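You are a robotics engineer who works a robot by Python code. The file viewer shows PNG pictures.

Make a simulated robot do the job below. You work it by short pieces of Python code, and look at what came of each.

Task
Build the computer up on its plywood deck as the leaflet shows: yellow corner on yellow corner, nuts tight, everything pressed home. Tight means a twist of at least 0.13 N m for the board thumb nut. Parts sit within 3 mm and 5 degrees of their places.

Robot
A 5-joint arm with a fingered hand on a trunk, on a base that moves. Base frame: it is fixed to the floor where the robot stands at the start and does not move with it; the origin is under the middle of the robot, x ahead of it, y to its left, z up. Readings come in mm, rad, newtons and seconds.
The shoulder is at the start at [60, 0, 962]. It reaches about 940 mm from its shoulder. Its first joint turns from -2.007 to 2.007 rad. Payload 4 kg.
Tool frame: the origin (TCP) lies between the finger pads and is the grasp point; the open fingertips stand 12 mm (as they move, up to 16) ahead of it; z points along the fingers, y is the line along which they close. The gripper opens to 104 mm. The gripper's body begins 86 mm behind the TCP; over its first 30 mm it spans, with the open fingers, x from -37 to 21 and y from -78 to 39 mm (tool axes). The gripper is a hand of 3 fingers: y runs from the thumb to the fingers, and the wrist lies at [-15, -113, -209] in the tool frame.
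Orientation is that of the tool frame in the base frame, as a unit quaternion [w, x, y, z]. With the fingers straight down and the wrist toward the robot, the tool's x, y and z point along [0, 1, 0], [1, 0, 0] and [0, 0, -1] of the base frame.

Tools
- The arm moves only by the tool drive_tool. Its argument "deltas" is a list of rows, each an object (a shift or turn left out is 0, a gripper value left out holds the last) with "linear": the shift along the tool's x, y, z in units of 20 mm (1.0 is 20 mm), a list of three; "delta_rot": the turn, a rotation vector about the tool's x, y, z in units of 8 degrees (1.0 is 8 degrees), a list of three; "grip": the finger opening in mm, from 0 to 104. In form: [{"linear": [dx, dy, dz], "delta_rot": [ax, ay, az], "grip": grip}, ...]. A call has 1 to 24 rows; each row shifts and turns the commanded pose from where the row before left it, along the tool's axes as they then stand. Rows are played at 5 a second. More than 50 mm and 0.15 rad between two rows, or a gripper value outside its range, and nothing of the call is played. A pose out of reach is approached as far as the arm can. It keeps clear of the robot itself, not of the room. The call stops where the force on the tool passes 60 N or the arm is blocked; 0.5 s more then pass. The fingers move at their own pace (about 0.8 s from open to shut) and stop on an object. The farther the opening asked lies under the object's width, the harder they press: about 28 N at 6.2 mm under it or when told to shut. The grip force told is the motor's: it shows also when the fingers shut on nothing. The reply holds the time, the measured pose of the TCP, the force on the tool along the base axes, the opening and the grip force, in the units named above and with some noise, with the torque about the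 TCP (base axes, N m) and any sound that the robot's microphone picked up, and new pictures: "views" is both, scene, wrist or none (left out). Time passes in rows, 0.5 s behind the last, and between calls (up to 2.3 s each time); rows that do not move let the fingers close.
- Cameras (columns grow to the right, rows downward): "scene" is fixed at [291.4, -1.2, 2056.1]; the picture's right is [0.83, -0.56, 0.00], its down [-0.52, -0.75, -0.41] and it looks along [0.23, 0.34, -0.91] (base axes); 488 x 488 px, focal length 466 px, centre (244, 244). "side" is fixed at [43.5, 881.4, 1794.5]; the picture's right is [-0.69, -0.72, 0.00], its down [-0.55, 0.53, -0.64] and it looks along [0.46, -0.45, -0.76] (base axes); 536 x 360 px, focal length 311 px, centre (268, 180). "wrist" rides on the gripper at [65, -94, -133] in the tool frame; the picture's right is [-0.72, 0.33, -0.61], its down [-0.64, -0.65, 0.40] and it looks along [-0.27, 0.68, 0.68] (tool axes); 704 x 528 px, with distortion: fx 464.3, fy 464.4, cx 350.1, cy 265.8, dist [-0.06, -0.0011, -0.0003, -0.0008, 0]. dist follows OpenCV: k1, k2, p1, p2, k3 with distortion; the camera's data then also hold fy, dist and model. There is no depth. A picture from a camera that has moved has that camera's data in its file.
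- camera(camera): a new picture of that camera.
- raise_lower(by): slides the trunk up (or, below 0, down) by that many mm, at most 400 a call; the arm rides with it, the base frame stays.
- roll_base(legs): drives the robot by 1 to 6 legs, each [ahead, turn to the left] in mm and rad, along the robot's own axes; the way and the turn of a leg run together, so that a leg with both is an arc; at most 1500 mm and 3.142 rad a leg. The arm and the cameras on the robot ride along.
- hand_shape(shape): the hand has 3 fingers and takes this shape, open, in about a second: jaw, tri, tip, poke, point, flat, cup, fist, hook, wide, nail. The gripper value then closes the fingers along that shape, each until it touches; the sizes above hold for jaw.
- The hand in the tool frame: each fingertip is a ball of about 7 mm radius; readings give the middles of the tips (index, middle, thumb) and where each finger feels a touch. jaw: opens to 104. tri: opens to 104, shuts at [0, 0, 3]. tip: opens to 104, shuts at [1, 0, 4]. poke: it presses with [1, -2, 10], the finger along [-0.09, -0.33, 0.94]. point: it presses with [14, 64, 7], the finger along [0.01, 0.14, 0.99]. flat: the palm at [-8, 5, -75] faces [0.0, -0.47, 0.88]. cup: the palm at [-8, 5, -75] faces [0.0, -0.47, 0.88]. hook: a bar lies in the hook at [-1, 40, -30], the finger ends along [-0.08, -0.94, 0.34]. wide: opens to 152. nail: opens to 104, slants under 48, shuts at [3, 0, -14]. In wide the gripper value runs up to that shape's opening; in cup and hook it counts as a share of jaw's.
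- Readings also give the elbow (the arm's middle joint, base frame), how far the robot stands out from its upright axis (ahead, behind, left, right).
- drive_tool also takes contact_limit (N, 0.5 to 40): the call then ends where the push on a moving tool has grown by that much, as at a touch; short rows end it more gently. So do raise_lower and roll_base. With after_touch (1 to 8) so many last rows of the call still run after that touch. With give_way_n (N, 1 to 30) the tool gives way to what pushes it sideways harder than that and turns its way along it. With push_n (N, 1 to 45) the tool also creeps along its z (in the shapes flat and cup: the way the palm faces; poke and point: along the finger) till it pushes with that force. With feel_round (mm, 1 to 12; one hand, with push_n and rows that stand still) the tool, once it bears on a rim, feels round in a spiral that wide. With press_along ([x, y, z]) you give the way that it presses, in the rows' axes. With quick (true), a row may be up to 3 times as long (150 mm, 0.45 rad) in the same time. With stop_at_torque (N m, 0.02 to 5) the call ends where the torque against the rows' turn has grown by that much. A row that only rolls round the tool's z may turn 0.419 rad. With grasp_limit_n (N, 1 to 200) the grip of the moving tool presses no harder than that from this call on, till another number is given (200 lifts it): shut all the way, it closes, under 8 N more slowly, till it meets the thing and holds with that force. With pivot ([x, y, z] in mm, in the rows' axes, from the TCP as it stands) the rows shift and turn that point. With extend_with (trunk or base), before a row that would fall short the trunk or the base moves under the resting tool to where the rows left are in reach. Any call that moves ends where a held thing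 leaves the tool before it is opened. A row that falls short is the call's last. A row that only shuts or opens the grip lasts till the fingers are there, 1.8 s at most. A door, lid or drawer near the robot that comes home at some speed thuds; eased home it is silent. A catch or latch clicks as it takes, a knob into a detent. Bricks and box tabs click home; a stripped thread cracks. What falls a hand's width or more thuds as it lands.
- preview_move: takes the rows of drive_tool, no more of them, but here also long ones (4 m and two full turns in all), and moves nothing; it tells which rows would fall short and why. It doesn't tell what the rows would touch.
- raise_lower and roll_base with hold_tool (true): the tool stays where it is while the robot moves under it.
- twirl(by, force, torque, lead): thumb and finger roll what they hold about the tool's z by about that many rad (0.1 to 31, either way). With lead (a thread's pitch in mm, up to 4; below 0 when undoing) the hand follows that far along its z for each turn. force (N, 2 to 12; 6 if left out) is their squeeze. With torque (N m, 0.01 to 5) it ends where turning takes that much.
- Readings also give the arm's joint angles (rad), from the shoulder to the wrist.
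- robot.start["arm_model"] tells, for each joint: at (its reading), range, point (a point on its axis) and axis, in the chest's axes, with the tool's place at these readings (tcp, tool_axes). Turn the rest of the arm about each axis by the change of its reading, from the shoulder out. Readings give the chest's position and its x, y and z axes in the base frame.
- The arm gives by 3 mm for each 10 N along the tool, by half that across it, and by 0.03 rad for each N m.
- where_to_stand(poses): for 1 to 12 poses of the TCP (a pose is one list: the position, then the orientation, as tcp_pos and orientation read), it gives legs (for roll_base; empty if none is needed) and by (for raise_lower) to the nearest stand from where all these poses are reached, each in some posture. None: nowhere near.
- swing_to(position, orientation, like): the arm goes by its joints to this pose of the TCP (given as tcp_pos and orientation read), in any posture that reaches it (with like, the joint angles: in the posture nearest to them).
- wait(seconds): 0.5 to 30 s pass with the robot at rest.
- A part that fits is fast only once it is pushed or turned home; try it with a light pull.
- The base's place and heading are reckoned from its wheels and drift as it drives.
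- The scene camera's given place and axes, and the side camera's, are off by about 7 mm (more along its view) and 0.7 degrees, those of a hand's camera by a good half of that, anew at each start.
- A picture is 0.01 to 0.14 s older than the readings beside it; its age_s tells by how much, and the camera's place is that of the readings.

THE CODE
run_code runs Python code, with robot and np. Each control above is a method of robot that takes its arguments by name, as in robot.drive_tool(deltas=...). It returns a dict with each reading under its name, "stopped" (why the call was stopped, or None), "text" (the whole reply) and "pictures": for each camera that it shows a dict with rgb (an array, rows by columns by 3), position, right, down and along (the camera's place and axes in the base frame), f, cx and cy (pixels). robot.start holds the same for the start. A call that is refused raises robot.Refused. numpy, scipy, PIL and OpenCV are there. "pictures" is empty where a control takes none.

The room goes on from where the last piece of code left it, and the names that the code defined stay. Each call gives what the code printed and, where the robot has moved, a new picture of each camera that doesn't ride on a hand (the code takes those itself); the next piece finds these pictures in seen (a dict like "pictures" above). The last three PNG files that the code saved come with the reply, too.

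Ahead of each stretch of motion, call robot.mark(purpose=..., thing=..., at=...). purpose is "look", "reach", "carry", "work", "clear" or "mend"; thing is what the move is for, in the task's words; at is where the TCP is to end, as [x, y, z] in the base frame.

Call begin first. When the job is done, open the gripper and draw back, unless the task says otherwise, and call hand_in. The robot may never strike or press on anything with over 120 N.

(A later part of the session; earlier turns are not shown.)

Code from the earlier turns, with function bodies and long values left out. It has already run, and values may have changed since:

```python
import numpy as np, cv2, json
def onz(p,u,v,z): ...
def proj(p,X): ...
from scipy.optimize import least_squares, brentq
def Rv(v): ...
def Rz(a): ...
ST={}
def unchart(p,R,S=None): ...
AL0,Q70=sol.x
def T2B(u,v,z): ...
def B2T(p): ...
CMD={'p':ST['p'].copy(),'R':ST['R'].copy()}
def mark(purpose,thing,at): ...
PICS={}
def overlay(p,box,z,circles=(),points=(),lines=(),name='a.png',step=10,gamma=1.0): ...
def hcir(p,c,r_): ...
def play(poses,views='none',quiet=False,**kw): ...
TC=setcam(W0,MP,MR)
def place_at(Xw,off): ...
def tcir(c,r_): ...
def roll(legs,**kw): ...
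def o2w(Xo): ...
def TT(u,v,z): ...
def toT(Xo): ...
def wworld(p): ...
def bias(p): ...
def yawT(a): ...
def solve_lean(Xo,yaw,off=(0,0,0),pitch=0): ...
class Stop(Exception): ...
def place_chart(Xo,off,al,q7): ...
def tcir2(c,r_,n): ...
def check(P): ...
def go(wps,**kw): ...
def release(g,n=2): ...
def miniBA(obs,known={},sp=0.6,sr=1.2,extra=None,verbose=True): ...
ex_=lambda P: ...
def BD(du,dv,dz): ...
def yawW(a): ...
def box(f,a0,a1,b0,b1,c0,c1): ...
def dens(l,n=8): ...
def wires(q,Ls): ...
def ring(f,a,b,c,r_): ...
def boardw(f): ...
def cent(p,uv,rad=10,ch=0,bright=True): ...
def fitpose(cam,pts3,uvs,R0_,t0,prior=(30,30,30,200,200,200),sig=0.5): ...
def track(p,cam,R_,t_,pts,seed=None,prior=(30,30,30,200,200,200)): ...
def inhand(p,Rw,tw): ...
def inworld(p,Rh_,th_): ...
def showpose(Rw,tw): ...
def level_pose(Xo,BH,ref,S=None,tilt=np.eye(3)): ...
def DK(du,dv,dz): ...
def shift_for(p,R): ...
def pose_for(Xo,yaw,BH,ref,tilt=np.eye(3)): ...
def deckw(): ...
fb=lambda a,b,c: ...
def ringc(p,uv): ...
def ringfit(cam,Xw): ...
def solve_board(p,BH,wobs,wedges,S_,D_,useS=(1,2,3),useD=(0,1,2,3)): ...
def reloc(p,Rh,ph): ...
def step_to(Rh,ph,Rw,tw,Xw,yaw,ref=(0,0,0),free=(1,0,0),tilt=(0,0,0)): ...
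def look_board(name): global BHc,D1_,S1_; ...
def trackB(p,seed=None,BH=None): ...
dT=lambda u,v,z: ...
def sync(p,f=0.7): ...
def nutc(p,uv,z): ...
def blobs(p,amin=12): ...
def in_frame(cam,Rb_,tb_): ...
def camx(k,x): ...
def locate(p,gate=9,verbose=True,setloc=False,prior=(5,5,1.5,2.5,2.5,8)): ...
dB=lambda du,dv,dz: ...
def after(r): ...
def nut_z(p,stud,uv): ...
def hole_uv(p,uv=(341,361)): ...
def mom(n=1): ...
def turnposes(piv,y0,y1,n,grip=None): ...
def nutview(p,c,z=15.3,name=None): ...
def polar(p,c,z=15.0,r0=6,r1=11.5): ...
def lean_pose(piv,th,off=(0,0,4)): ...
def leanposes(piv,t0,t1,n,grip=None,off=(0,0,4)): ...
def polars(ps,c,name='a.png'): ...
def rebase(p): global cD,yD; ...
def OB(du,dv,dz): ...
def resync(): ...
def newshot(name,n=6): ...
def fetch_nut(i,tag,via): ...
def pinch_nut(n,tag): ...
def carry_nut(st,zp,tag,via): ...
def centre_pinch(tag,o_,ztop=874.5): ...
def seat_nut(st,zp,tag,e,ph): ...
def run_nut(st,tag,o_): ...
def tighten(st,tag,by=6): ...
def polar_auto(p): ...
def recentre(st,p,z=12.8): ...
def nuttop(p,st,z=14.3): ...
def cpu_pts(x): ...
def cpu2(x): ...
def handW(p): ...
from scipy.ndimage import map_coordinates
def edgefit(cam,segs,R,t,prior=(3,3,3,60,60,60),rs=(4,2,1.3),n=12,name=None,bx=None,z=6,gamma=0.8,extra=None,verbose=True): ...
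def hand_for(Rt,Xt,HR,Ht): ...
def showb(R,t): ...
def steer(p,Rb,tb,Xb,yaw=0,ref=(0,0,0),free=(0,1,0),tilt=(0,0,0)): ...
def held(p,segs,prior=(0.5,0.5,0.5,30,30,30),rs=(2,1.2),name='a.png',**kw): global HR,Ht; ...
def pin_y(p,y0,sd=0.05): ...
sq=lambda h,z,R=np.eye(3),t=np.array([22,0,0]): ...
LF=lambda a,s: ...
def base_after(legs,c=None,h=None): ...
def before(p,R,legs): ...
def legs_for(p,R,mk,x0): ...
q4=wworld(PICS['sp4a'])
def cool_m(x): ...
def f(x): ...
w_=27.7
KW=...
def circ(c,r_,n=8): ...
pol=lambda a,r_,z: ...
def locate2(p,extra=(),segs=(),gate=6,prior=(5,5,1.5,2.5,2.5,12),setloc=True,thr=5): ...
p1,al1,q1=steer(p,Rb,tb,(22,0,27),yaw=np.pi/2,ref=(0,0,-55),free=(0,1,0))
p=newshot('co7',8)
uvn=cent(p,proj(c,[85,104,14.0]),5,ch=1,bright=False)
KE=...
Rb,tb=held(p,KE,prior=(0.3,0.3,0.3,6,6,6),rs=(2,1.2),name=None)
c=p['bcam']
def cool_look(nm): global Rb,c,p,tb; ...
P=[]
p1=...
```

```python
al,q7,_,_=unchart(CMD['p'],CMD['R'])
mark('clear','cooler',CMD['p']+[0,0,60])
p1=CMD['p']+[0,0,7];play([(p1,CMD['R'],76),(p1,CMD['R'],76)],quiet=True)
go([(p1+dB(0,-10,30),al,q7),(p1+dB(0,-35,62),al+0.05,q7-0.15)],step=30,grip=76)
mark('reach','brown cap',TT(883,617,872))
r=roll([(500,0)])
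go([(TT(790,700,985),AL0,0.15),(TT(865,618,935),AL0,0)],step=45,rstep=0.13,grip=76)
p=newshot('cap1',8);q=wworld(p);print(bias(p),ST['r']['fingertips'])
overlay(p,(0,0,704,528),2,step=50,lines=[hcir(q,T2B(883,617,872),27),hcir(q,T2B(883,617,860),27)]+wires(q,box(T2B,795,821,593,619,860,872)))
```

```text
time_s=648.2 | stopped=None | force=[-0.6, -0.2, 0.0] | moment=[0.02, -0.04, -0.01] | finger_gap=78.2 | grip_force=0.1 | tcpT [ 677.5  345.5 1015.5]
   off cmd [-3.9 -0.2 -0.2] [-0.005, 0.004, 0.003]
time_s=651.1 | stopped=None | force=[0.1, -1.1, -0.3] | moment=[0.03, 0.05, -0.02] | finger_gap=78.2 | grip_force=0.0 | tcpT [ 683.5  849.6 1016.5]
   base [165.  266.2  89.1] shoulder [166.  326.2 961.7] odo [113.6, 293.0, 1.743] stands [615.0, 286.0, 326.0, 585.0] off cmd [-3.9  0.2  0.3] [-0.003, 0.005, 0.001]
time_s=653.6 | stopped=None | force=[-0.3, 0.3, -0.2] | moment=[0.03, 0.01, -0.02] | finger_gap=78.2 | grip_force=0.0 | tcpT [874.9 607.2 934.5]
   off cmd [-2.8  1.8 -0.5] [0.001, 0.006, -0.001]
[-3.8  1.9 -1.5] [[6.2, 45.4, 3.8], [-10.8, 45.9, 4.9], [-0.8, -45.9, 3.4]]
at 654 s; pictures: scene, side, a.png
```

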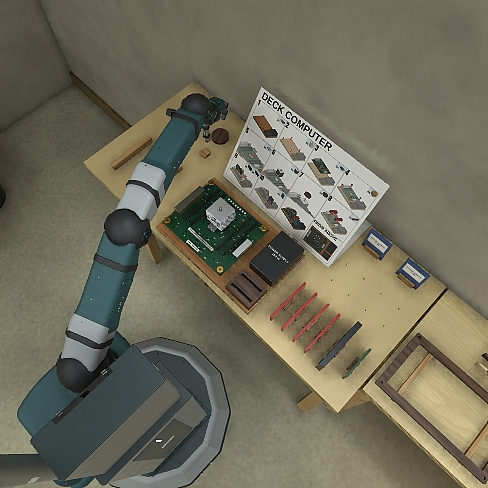

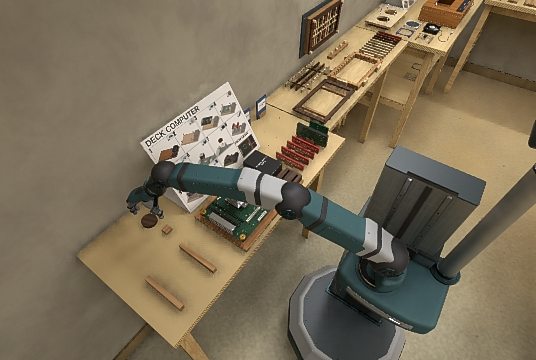

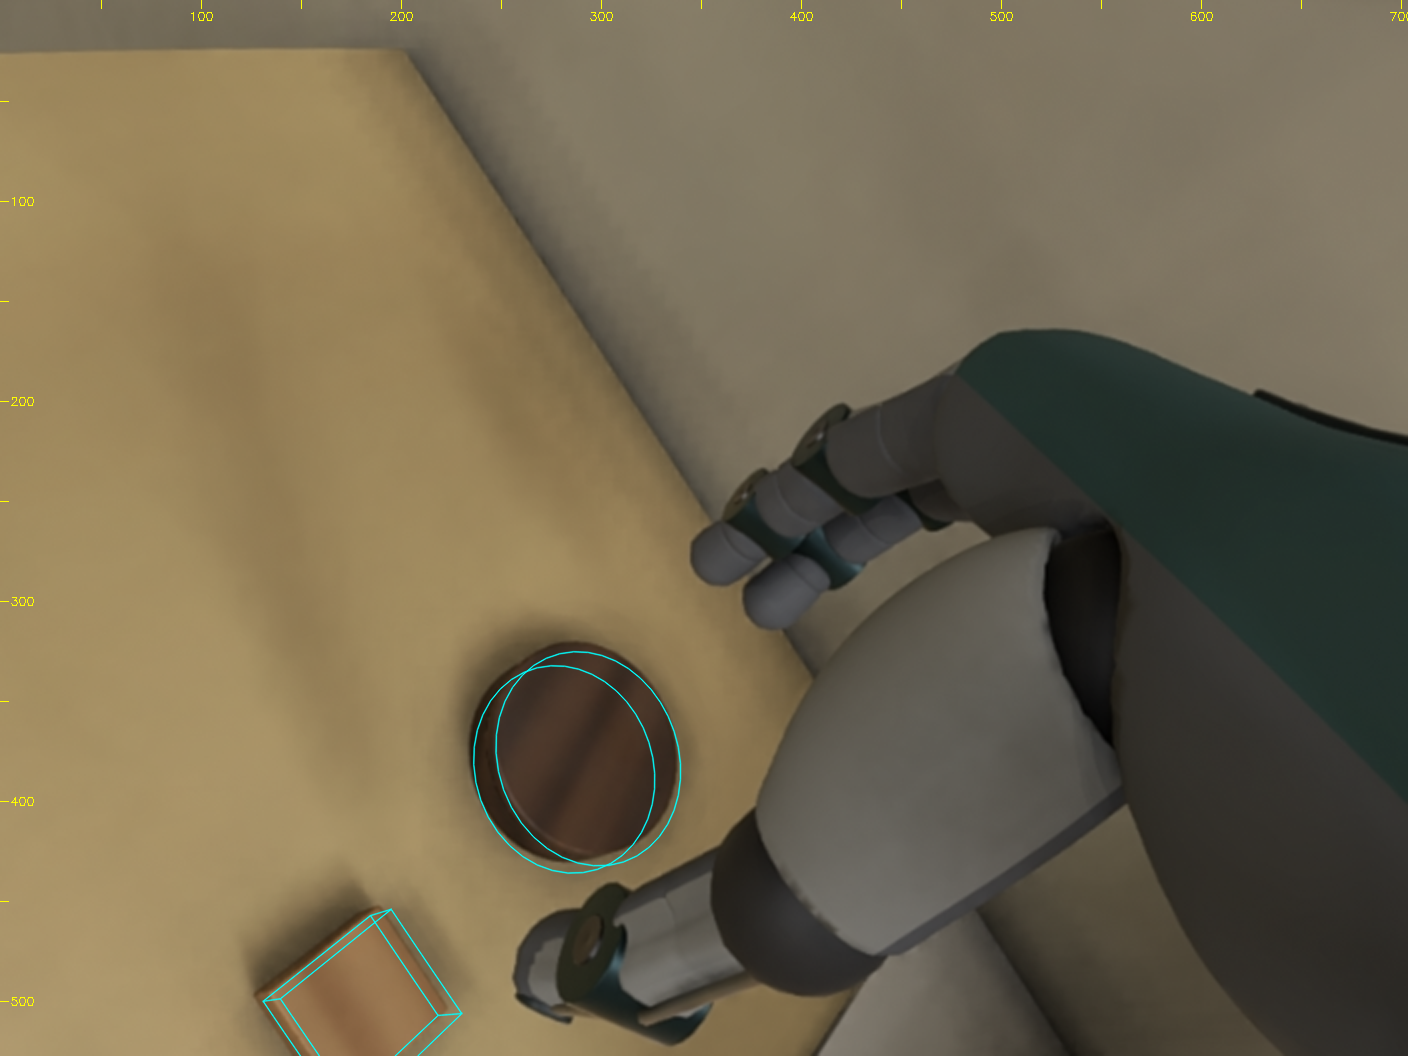

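```python
def outline(p,c0,rs,n=72,skip=()):
    "strongest edge along rays from the pixel c0"
    im=cv2.GaussianBlur(p['rgb'].astype(np.float32),(0,0),0.6);out=[]
    for a in np.arange(n)*360/n:
        if any(lo<=a<=hi for lo,hi in skip): continue
        s_=np.arange(rs[0],rs[1],0.1);d=np.array([np.cos(np.radians(a)),np.sin(np.radians(a))]);Q=np.array(c0)+s_[:,None]*d
        pr=np.stack([map_coordinates(im[...,k],[Q[:,1],Q[:,0]],order=3,mode='nearest') for k in range(3)],-1);g=np.linalg.norm(pr[10:]-pr[:-10],axis=1);out.append(Q[5:-5][g.argmax()])
    return np.array(out)
def cyl_res(q,E,X,r_,h,R=np.eye(3)):
    t=np.linspace(0,2*np.pi,120,endpoint=False);C=np.c_[r_*np.cos(t),r_*np.sin(t),0*t];uv=proj(q,np.vstack([C,C-[0,0,h]])@R.T+X)
    hull=cv2.convexHull((uv*100).astype(np.float32));return np.array([cv2.pointPolygonTest(hull,(float(e[0]*100),float(e[1]*100)),True)/100 for e in E])
E=outline(p,(286,375),(40,65));q6=wworld(PICS['co6']);E6=outline(PICS['co6'],(247,198),(14,32))
def f(x): return np.r_[cyl_res(q,E,T2B(x[0],x[1],860+x[3]),x[2],x[3]),cyl_res(q6,E6,T2B(x[4],x[5],860+x[3]),x[2],x[3])]
s=least_squares(f,[885,619,27,13,885,619],loss='cauchy',f_scale=0.4,diff_step=1e-4,x_scale=1);print(np.round(s.x,2),np.round(np.abs(s.fun).mean(),2));CX=s.x
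overlay(p,(220,305,355,445),7,circles=[(e,0.3) for e in E],lines=[hcir(q,T2B(CX[0],CX[1],860+z),CX[2]) for z in(0,CX[3])],gamma=0.7)
```

```text
[883.2 619.8  26.8  13.2 883.9 618.1] 0.09
at 654 s; pictures: a.png
```

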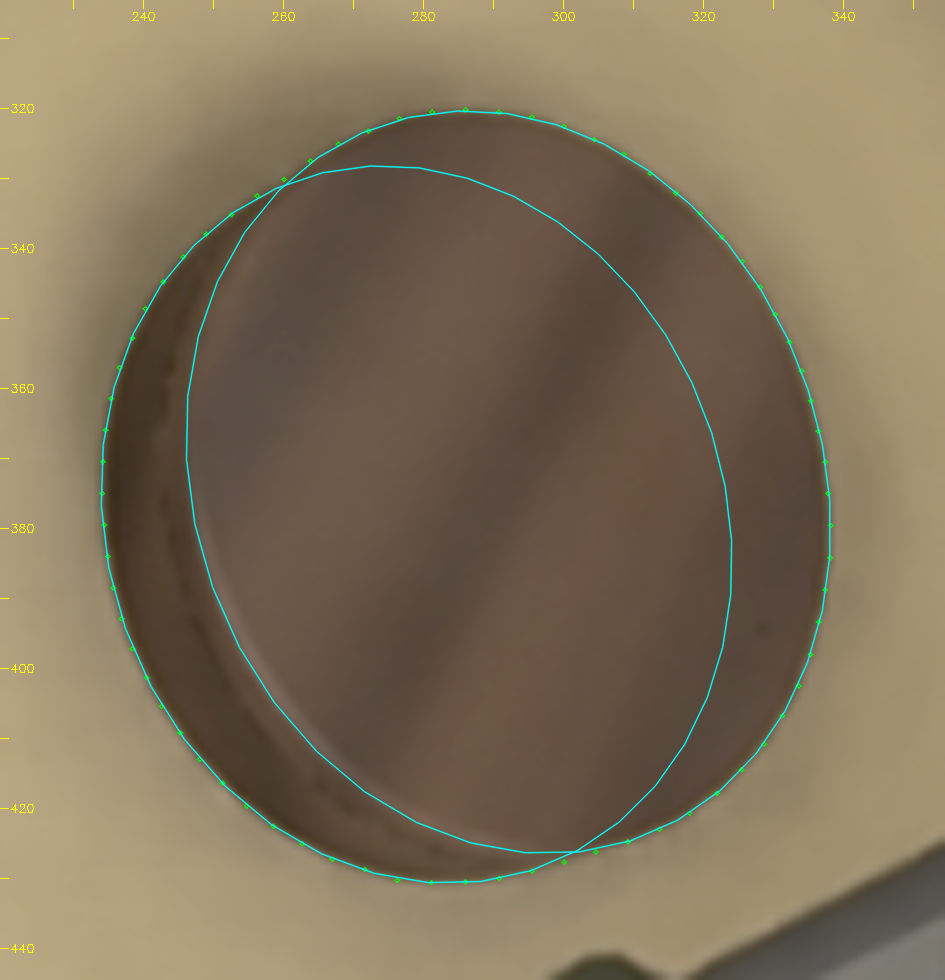

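```python
sync(p,0.9)
t=place_at(TT(CX[0],CX[1],860),[-1.3,0,0])*[1,1,0]
go([(t+[0,0,893],AL0,0),(t+[0,0,873.2],AL0,0)],step=20,grip=70)
p=newshot('cap2',6);q=wworld(p);ph,Rh=handW(p);print(bias(p),'cap in hand',Rh.T@(T2B(CX[0],CX[1],873.2)-ph))
overlay(p,(240,270,420,470),5,lines=[hcir(q,T2B(CX[0],CX[1],860+z),CX[2]) for z in(0,CX[3])],gamma=0.7)
```

```text
time_s=654.8 | stopped=None | force=[-0.1, 0.2, 0.1] | moment=[0.0, 0.01, 0.03] | finger_gap=71.0 | grip_force=0.0 | tcpT [896.7 606.7 873.6]
   off cmd [ 1.6 -0.6  0.4] [-0.006, 0.006, 0.001]
[ 0.4 -0.6 -0.4] cap in hand [-0.9 -0.  -0.3]
at 655 s; pictures: scene, side, a.png
```

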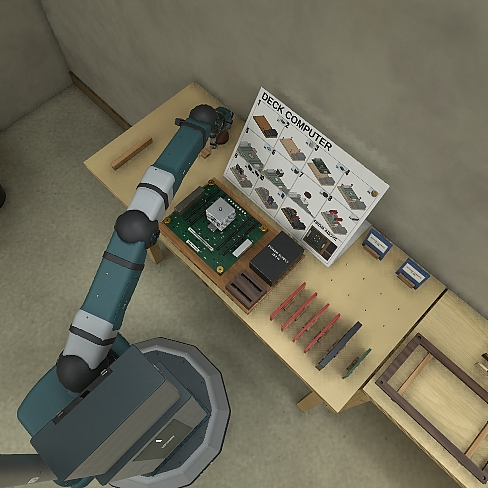

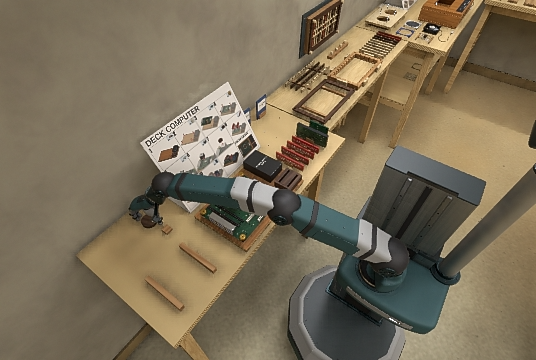

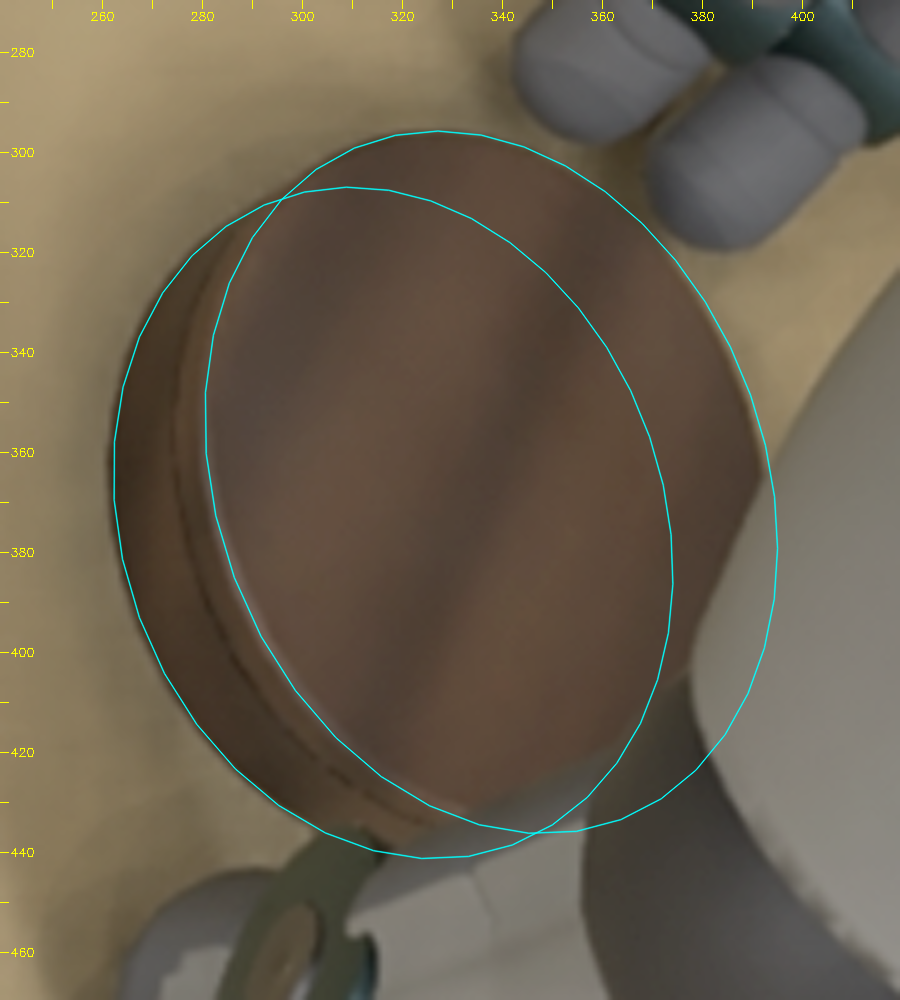

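```python
r=play([(CMD['p'].copy(),CMD['R'],0)]*3,grasp_limit_n=12);print(r['fingertips'])
assert r['grip_force']>8
tg=place_at(OB(22,0,69.7+13+18),[-1.3,0,0]);mark('carry','brown cap',tg-[0,0,18]);t0=toT(CMD['p'])
go([(TT(t0[0],t0[1],900),AL0,0),(TT(800,607,970),AL0,0),(TT(705,520,1008),AL0,0),(tg+dT(2,18,6),AL0,0),(tg,AL0,0)],step=38)
p=newshot('cap3',8);locate(p,gate=12);c=p['bcam'];print(ST['r']['fingertips'])
KB=[l@Rz(np.pi/2+0.009).T+[21.8,0,69.7] for l in KW]
overlay(p,(0,0,704,528),2,step=50,lines=wires(c,KB),gamma=0.8)
```

```text
time_s=656.7 | stopped=None | force=[0.1, -0.3, 0.9] | moment=[-0.02, -0.03, 0.02] | finger_gap=45.1 | grip_force=12.5 | tcpT [896.8 606.7 874.1]
   > mean force: [-0.03, 0.22, 0.04]
   > touch: [[5.1, 23.4, 3.3], [-9.4, 23.8, 3.9], [0.1, -27.8, 2.7]]
   off cmd [ 1.7 -0.6  0.9] [-0.003, 0.002, 0.001]
[[5.9, 29.1, 4.3], [-10.9, 28.8, 3.9], [1.8, -33.2, 2.7]]
time_s=660.0 | stopped=None | force=[0.6, -0.5, -0.8] | moment=[-0.01, -0.04, 0.03] | finger_gap=45.0 | grip_force=12.1 | tcpT [678.1 382.9 996.8]
   > touch: [[5.5, 23.6, 3.4], [-9.2, 24.4, 3.2], [-0.3, -27.9, 3.1]]
   off cmd [ 0.7 -0.6  1. ] [-0.01, 0.007, 0.003]
  located with 11 chips, rms 0.13 shift [ 0.7 -3.2  0.7  0.9  0.1  2.7] hand [ 22.5  -1.8 101.9]
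[[5.4, 28.3, 3.9], [-11.2, 27.9, 4.2], [1.1, -34.0, 2.7]]
at 660 s; pictures: scene, side, a.png
```

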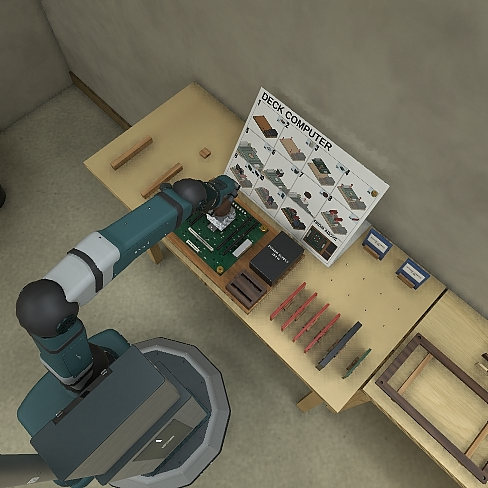

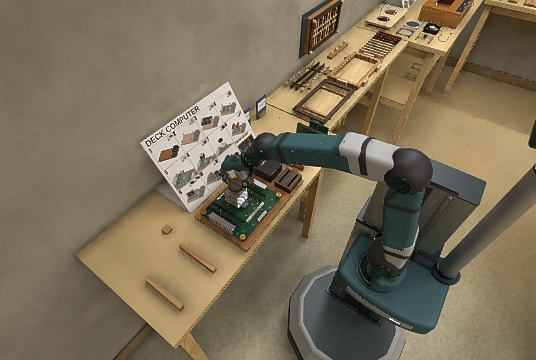

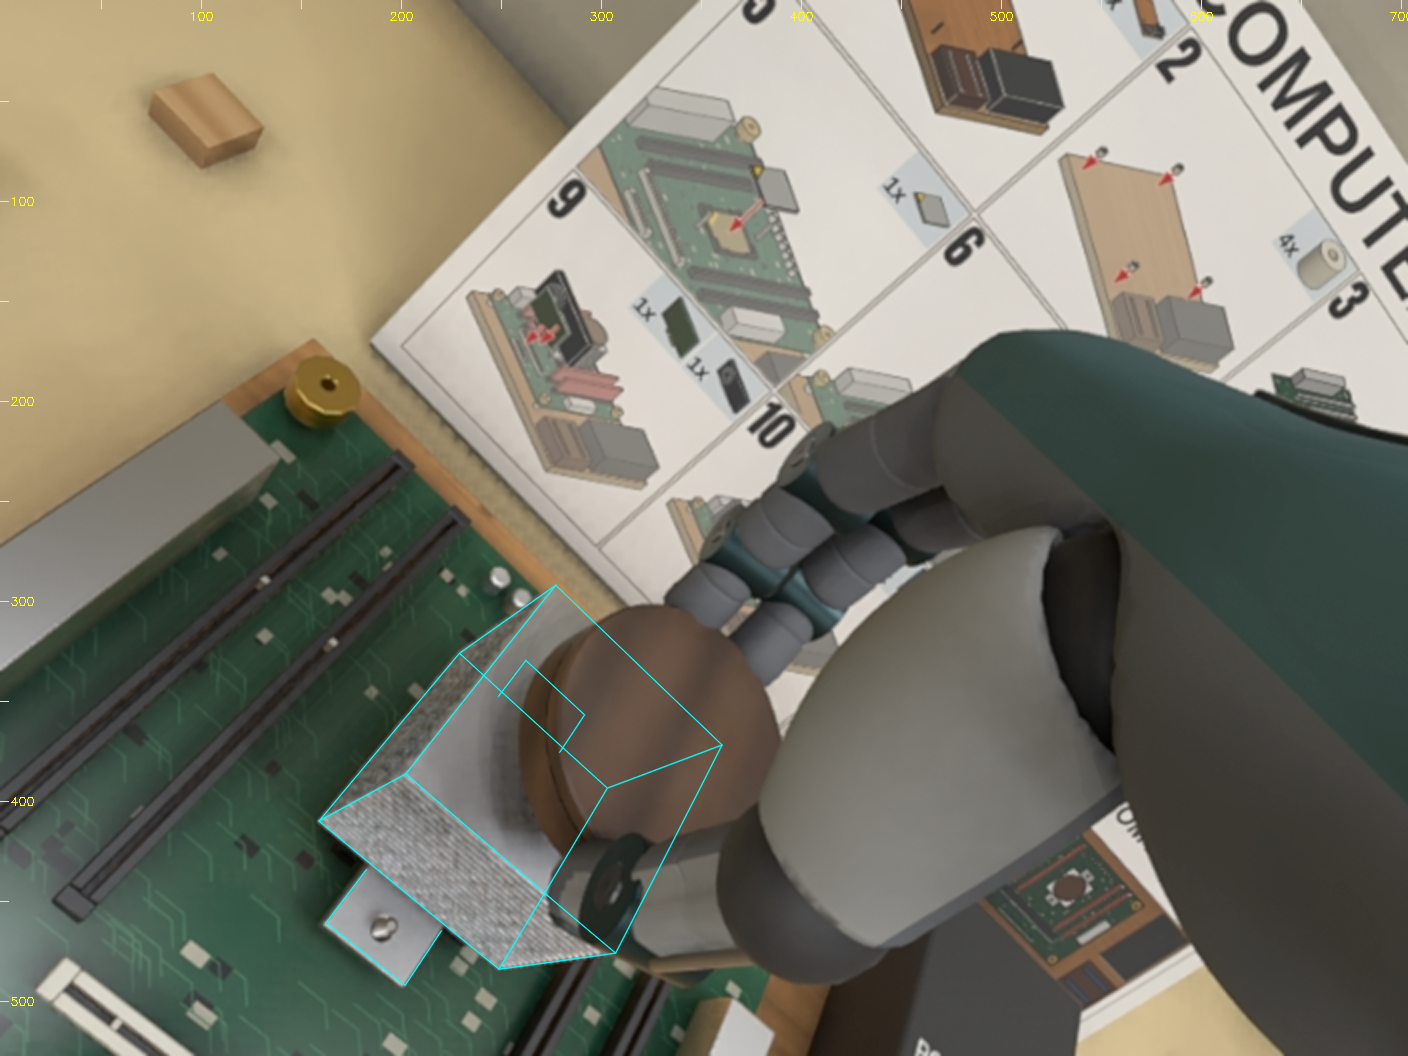

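```python
locate(p,setloc=True);c=p['bcam']
Rk,tk=edgefit(c,[((w_,-24,0),(w_,24,0)),((8,w_,0),(25,w_,0)),((w_,w_,-4),(w_,w_,-46)),((w_,-w_,-4),(w_,-w_,-46)),((19,-w_,0),(26,-w_,0))],Rz(np.pi/2+0.009),np.array([21.8,0,69.7]),prior=(1,1,0.5,3,3,10),rs=(2.5,1.3));showb(Rk,tk)
def cap_fit(p,skip,X0,fixz=0.3):
    tc=dict(TC,rgb=p['rgb']);uv0=proj(TC,np.array(X0)+[0,0,6]);E=outline(tc,uv0,(55,76),n=120,skip=skip);Rf=np.diag([1,-1,-1.])
    f=lambda x:np.r_[cyl_res(TC,E,np.array(X0)+x[:3]-10,CX[2],CX[3],Rv((x[3:]-10)/100)@Rf)/0.3,(x[2]-10)/fixz,(x[3:]-10)/1.5]
    s=least_squares(f,np.ones(6)*10,loss='cauchy',diff_step=2e-3);X=np.array(X0)+s.x[:3]-10;Rr=Rv((s.x[3:]-10)/100)
    print('  cap in hand',X,'tilt',s.x[3:5]-10,'res',round(np.median(np.abs(s.fun[:-4]))*0.3,2))
    overlay(p,(240,280,410,460),5,circles=[(e,0.3) for e in E],lines=[tcir(X+Rr@[0,0,z],CX[2]) for z in(0,CX[3])],gamma=0.7);return X,Rr
Xc,Rr=cap_fit(p,[(0,125),(275,315),(355,360)],(-0.9,-2.5,-0.3))
bot=p['bp']+p['bR']@(Xc+Rr@[0,0,CX[3]]);print('cap bottom centre',bot,'stud',tk)
```

```text
located with 11 chips, rms 0.13 shift [ 0.7 -3.2  0.7  0.9  0.1  2.7] hand [ 22.5  -1.8 101.9]
  edgefit 58 of 60 med [-0.1  0.  -0.   0.  -0. ] shift [-0.8  0.6  0.6  0.8 -1.6  2.1] sd [0.3 0.1 0.4 2.1 4.3 1.7]
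  centre [21.   0.6 70.2] rot about du,dv,z deg [-0.04, -0.11, 90.64]
  cap in hand [-1.2 -2.7  0.5] tilt [-0.1  2.6] res 0.13
cap bottom centre [19.8 -3.1 88.3] stud [21.   0.6 70.3]
at 660 s; pictures: a.png
```

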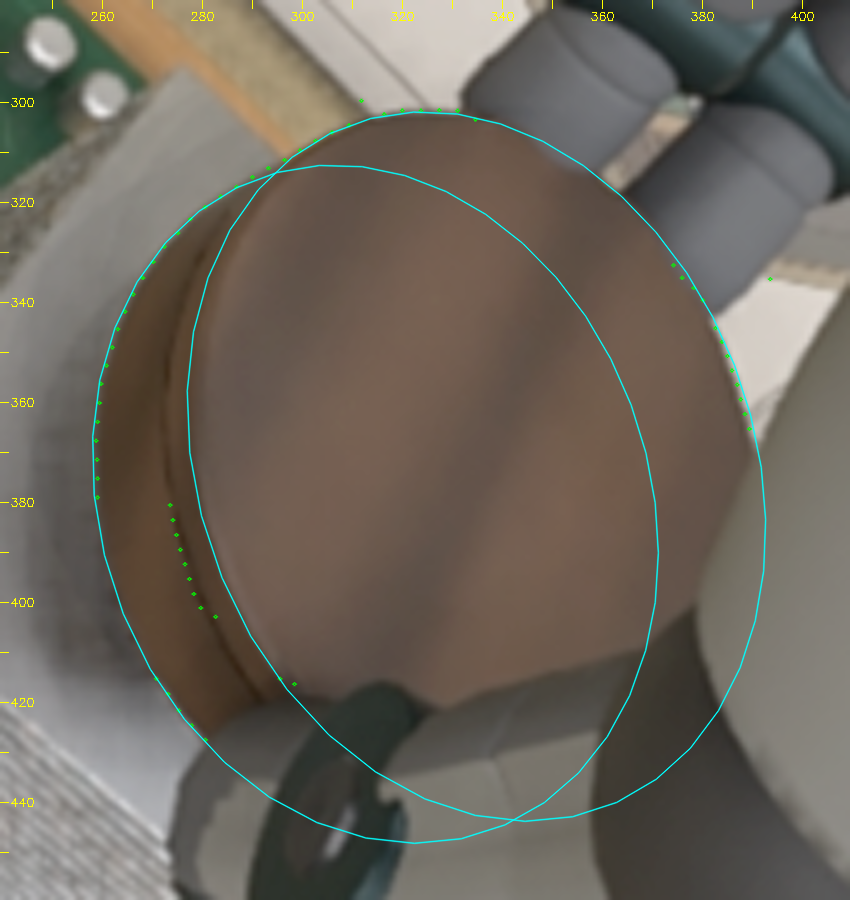

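```python
STUD=np.array([21.7,0.15,69.8])
e=STUD+[0,0,9.5]-bot
go([(CMD['p']+dB(*e),AL0,0)],step=6)
p=newshot('cap4',8);locate(p,setloc=True);bot=p['bp']+p['bR']@(Xc+Rr@[0,0,CX[3]]);print(bot,'to go',STUD-bot)
```

```text
time_s=660.7 | stopped=None | force=[0.6, 0.3, 0.3] | moment=[0.01, 0.02, -0.03] | finger_gap=45.0 | grip_force=11.6 | tcpT [679.  385.2 987.5]
   > touch: [[4.7, 24.2, 4.1], [-10.1, 24.2, 3.9], [-0.4, -29.0, 3.4]]
   off cmd [-0.1 -1.7  0.7] [-0.004, 0.008, -0.0]
  located with 11 chips, rms 0.1 shift [ 0.4  0.2  1.7 -0.8 -0.1  0.2] hand [24.1  1.2 93.6]
[21.5  0.  79.9] to go [  0.2   0.1 -10.1]
at 661 s; pictures: scene, side
```

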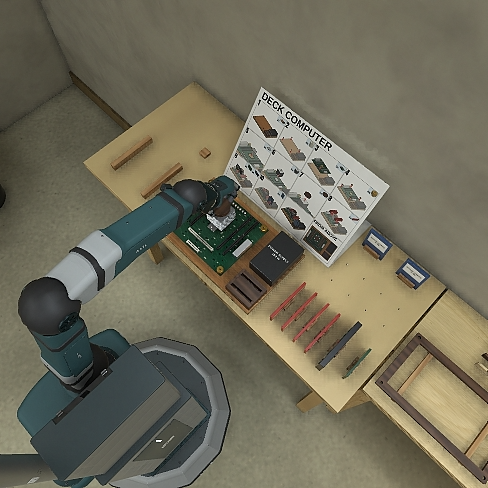

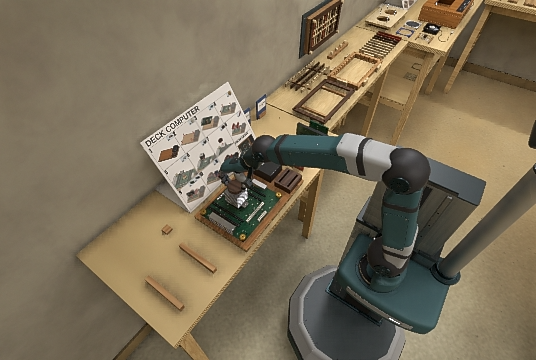

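```python
p1=CMD['p']+dB(0.2,0.1,-1.5);P=[(p1.copy(),CMD['R'],None)]
for s in [1.2,1,1,1,1.2,1.2,1.2,1.2,1,1,1,1]: p1=p1-[0,0,s];P.append((p1.copy(),CMD['R'],None))
r=play(P,contact_limit=7)
p=newshot('cap5',8);locate(p,setloc=True);c=p['bcam'];bot=p['bp']+p['bR']@(Xc+Rr@[0,0,CX[3]]);print(bot,'to go',STUD-bot)
overlay(p,(220,260,410,470),5,lines=[hcir(c,STUD+[0,0,z],CX[2]) for z in(0,CX[3])],gamma=0.7)
```

```text
time_s=663.6 | stopped=None | force=[-1.5, 1.5, 5.6] | moment=[-0.01, 0.01, 0.03] | finger_gap=45.5 | grip_force=11.8 | tcpT [679.4 385.1 977.6]
   > touch: [[5.3, 24.1, 3.1], [-9.7, 22.7, 2.5], [-0.9, -29.7, 3.8]]
   > heard: snap
   off cmd [ 0.1 -1.8  5.3] [-0.002, 0.007, -0.0]
  located with 12 chips, rms 0.2 shift [ 0.1  0.6  0.3 -0.  -0.1 -0.6] hand [24.6  1.7 82.1]
[22.   0.5 68.4] to go [-0.3 -0.4  1.4]
at 664 s; pictures: scene, side, a.png
```

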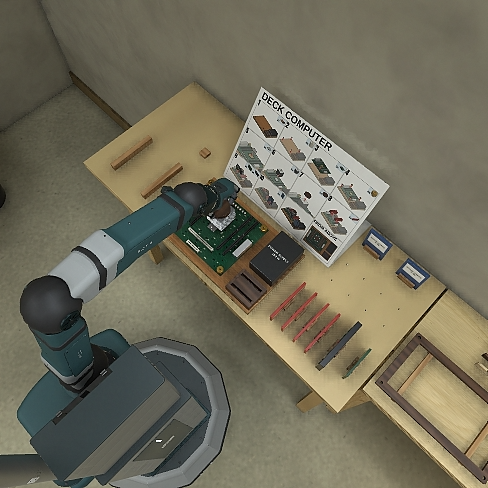

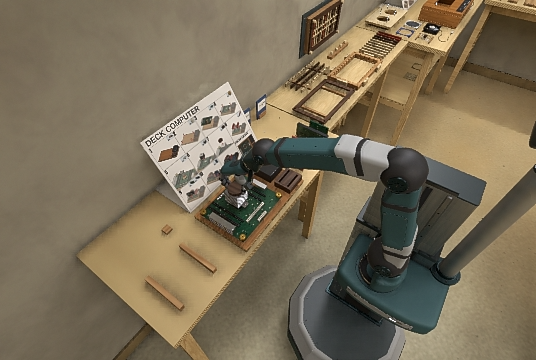

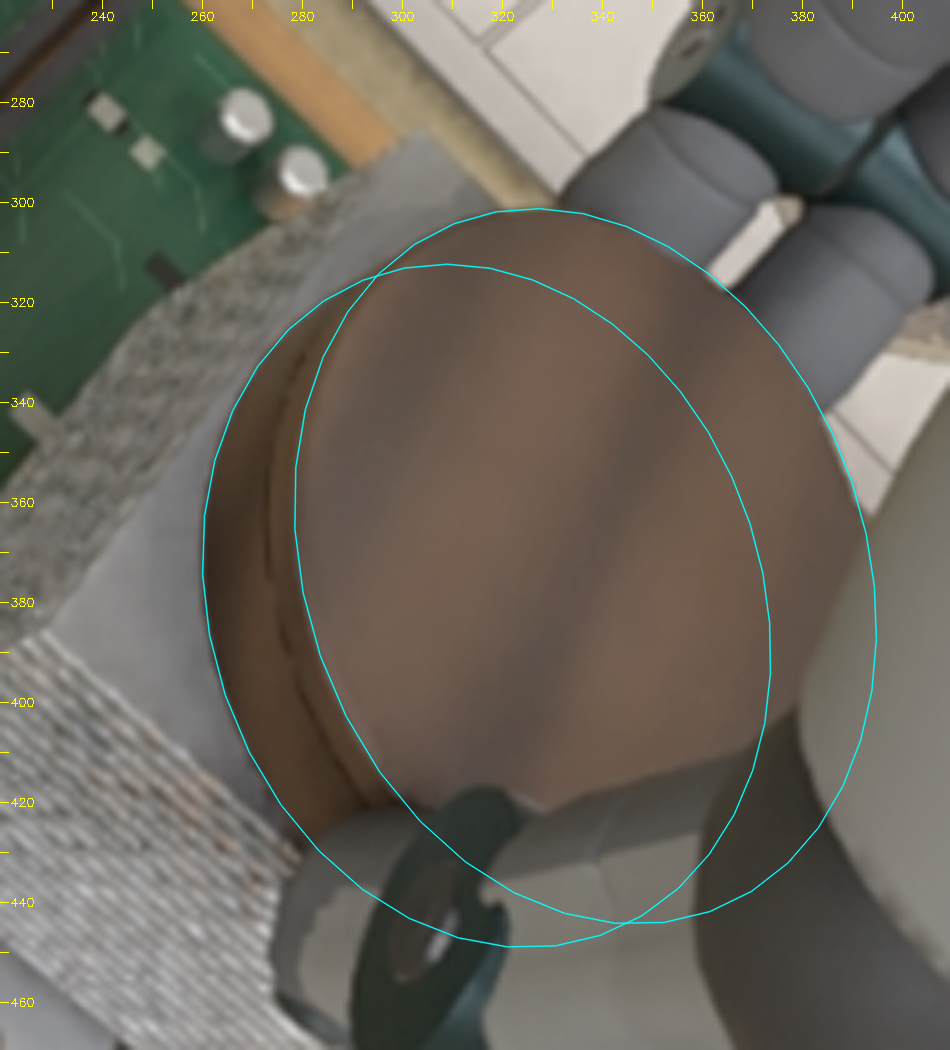

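```python
for k in PICS:
    try: q=wworld(PICS[k])
    except Exception: continue
    o_=[]
    for v in(104,64,24,-16):
        X=T2B(633,v,870);d=X-q['position'];uv=proj(q,X)
        if d@q['along']>0.6*np.linalg.norm(d) and 0<uv[0]<704 and 0<uv[1]<528: o_.append((v,np.round(uv).tolist()))
    if o_: print(k,np.round(B2T(q['position'])),o_)
overlay(PICS['sp4a'],(0,0,400,400),3,step=20,gamma=0.7,name='a.png')
overlay(PICS['co1'],(150,280,450,528),4.5,step=20,gamma=0.6,name='b.png')
```

```text
sp4a [ 460.  -33. 1084.] [(24, [42.0, 112.0]), (-16, [119.0, 155.0])]
sFRa [ 468.  343. 1074.] [(104, [506.0, 509.0])]
sFRb [ 468.  344. 1056.] [(104, [531.0, 509.0])]
sFRc [ 468.  343. 1029.] [(104, [570.0, 505.0])]
nFRk [ 478.  311. 1058.] [(104, [646.0, 430.0]), (64, [700.0, 454.0])]
nFRl [ 478.  305. 1058.] [(104, [657.0, 385.0])]
nFRm [ 473.  294. 1056.] [(104, [670.0, 320.0])]
nFRo [ 481.  311. 1060.] [(104, [649.0, 422.0])]
co1 [ 568.  179. 1168.] [(104, [282.0, 520.0]), (64, [307.0, 459.0]), (24, [328.0, 407.0]), (-16, [346.0, 362.0])]
at 664 s; pictures: a.png, b.png
```

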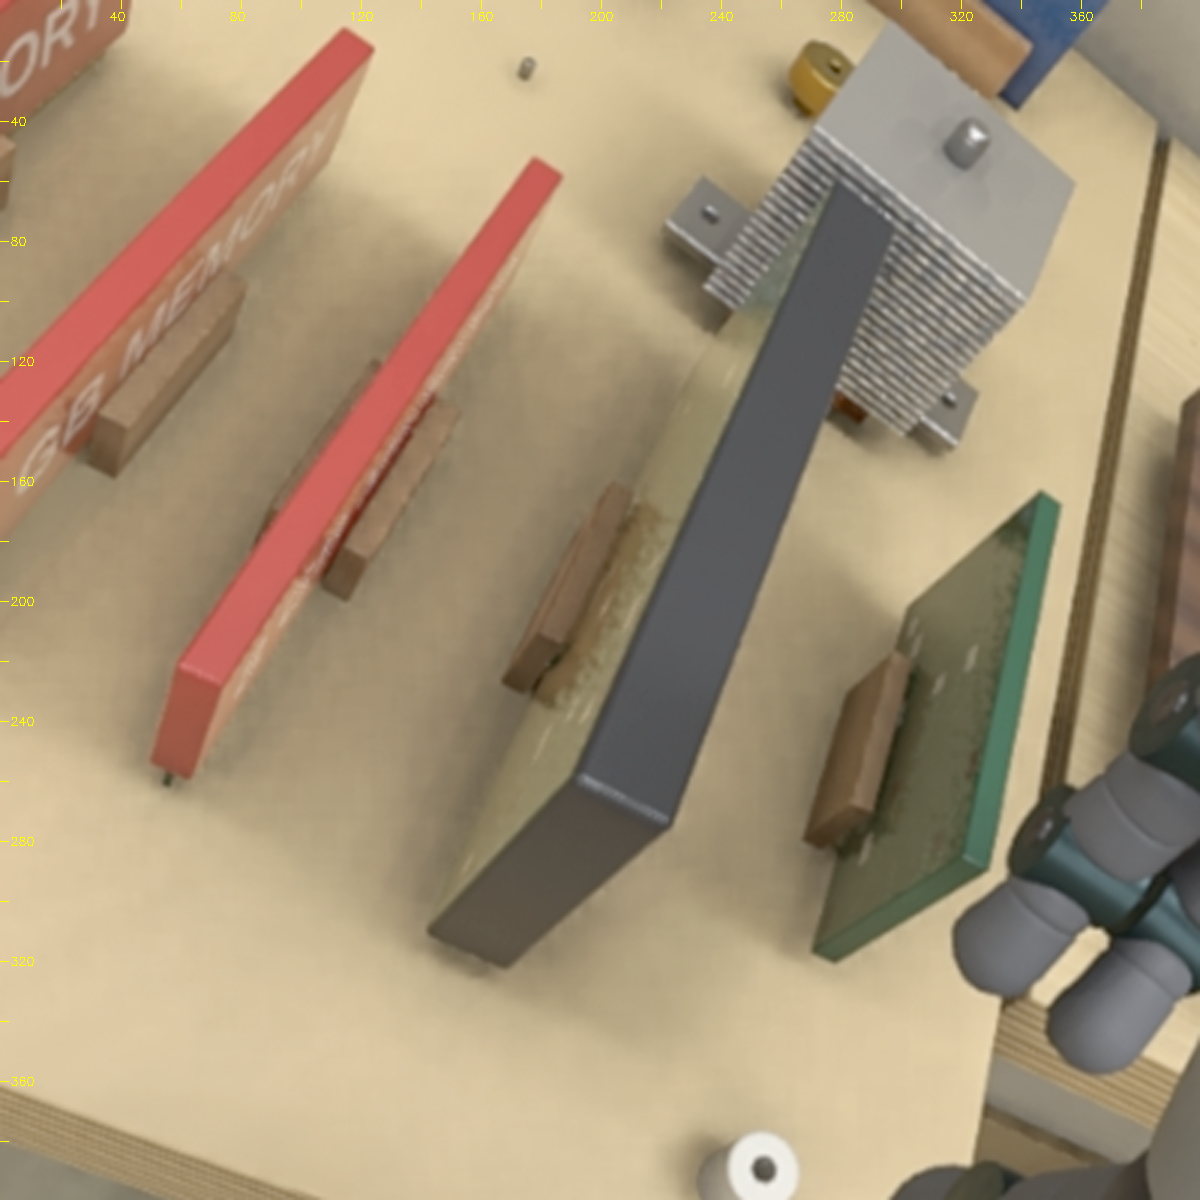

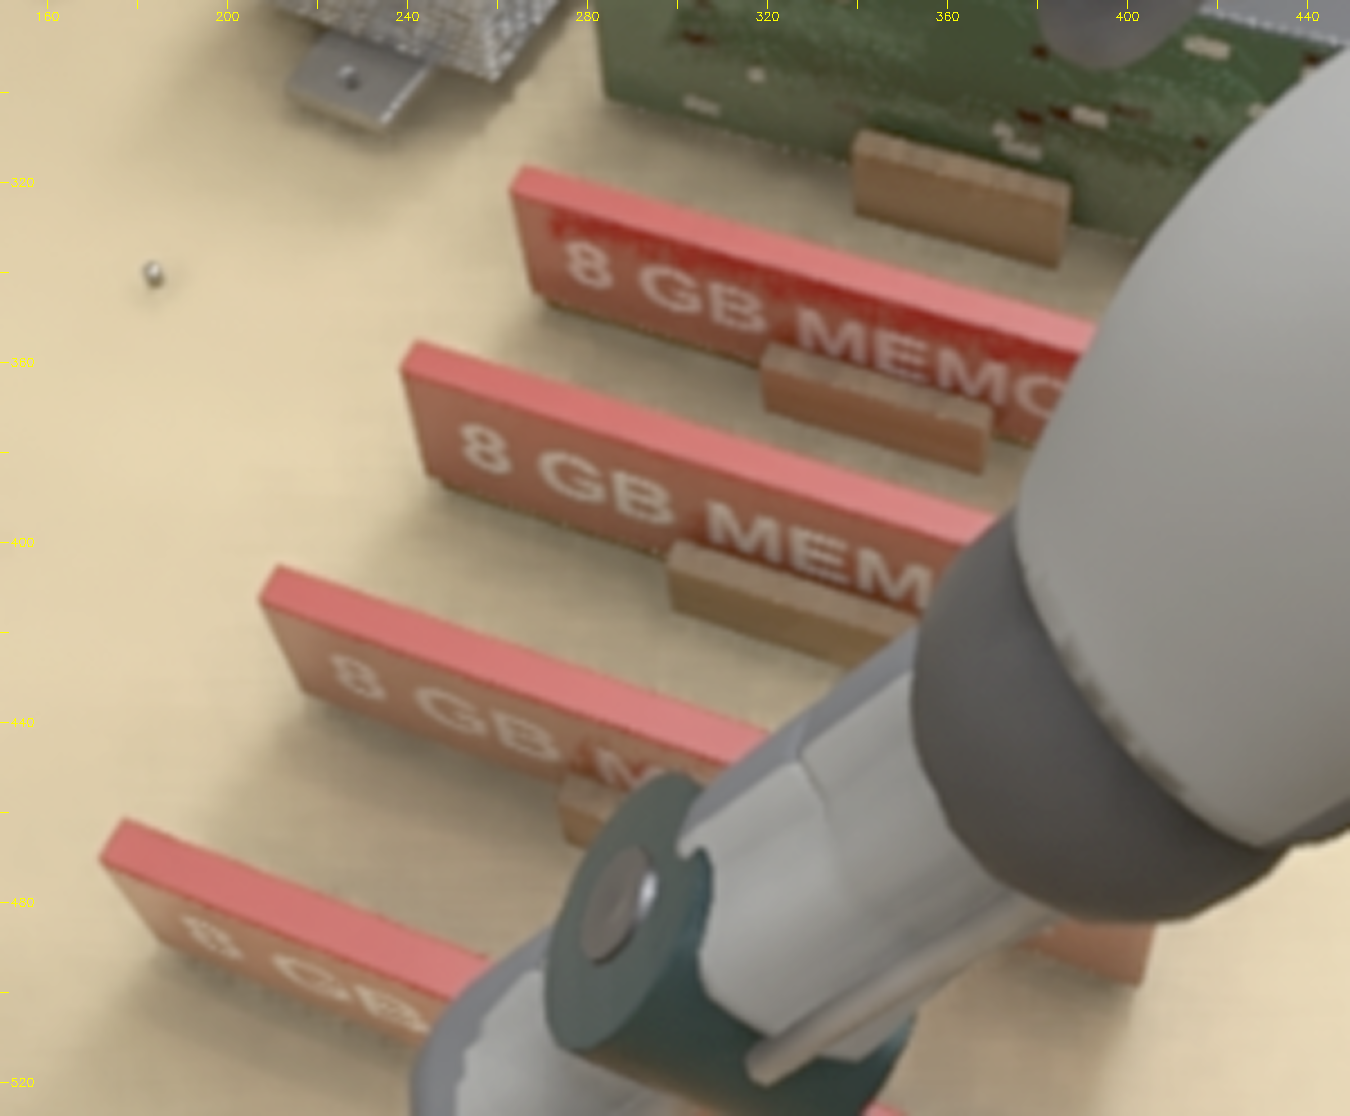

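```python
q1=wworld(PICS['co1'])
def ram_m(x,s1,s2,z): return T2B(*(np.r_[x[:2],x[3]]+Rz(x[2]/100)@[s1*x[4]/2,s2*x[5]/2,z]))
A=[((1,-1,0),(265.7,316.5)),((1,1,0),(262.6,321.3)),((1,1,-1),(267.6,344.7))]
B=[((1,-1,0),(187,58)),((1,1,0),(177.7,51.7)),((-1,1,0),(59,219.7)),((-1,-1,0),(73,226)),((-1,1,-1),(49.7,253.5)),((-1,-1,-1),(63.3,258.7))]
def f(x):
    r=[proj(q1,ram_m(x,a,b,c_*x[6]))-uv for (a,b,c_),uv in A]+[proj(q4,ram_m(x,a,b,c_*x[6])+T2B(0.5,-1.6,0))-uv for (a,b,c_),uv in B]
    return np.r_[np.hstack(r)/0.5,(x[4]-133)/3]
s=least_squares(f,[633,-16,0,895,133,7,30]);print(np.round(s.x,2),np.round(s.fun,1),np.sqrt(np.diag(np.linalg.inv(s.jac.T@s.jac))).round(2));RX=s.x
print('blade bottom',B2T(onz(q4,55,261.5,860)))
zt=RX[3]
for nm,bk,far in[('4',((265.7,316.5),(262.6,321.3)),(392,351.2)),('3',((241.7,355),(238.3,360.7)),(370,393.7)),('2',((211,404.7),(206.7,412.3)),(320,442)),('1',((177,461.3),(171.3,470.3)),(258,491.5))]:
    a,b=[B2T(onz(q1,*uv,zt)) for uv in bk];c_=B2T(onz(q1,*far,zt));yw=np.arctan2(a[1]-c_[1],a[0]-c_[0]);ce=(a+b)/2-RX[4]/2*np.array([np.cos(yw),np.sin(yw),0]);print(nm,ce,np.degrees(yw),np.linalg.norm(a-b))
c=PICS['cap3']['bcam'];bb=lambda a,b,c_:np.array([a,b,c_],float)
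overlay(PICS['cap3'],(0,200,260,480),5,gamma=0.5,name='a.png',lines=wires(c,[l for dv in(53,76) for l in box(bb,-48,92,dv-4,dv+4,0,6.5)[1:2]]))
overlay(PICS['cpu5'],(0,360,270,528),5,gamma=0.45,name='b.png')
```

```text
[632.3 -14.9  -0.7 896.9 131.6   5.6  30.1] [ 0.7 -0.8  0.3  0.5 -0.3  1.9  0.2 -0.6  0.9 -0.2  2.6  1.2  2.5  2.3 -1.9 -2.5 -3.8 -1.2 -0.5] [0.2 0.1 0.1 0.3 0.2 0.2 0.4]
blade bottom [567.5 -16.9 860. ]
4 [632.5 -15.  896.9] -0.1551208510472429 5.01637254535839
3 [633.   22.7 896.9] -0.2511673204037036 5.092038954170811
2 [633.4  64.8 896.9] -0.4885590654699989 5.690195573934923
1 [633.6 103.9 896.9] 0.15437079652332947 5.824158419020551
at 664 s; pictures: a.png, b.png
```

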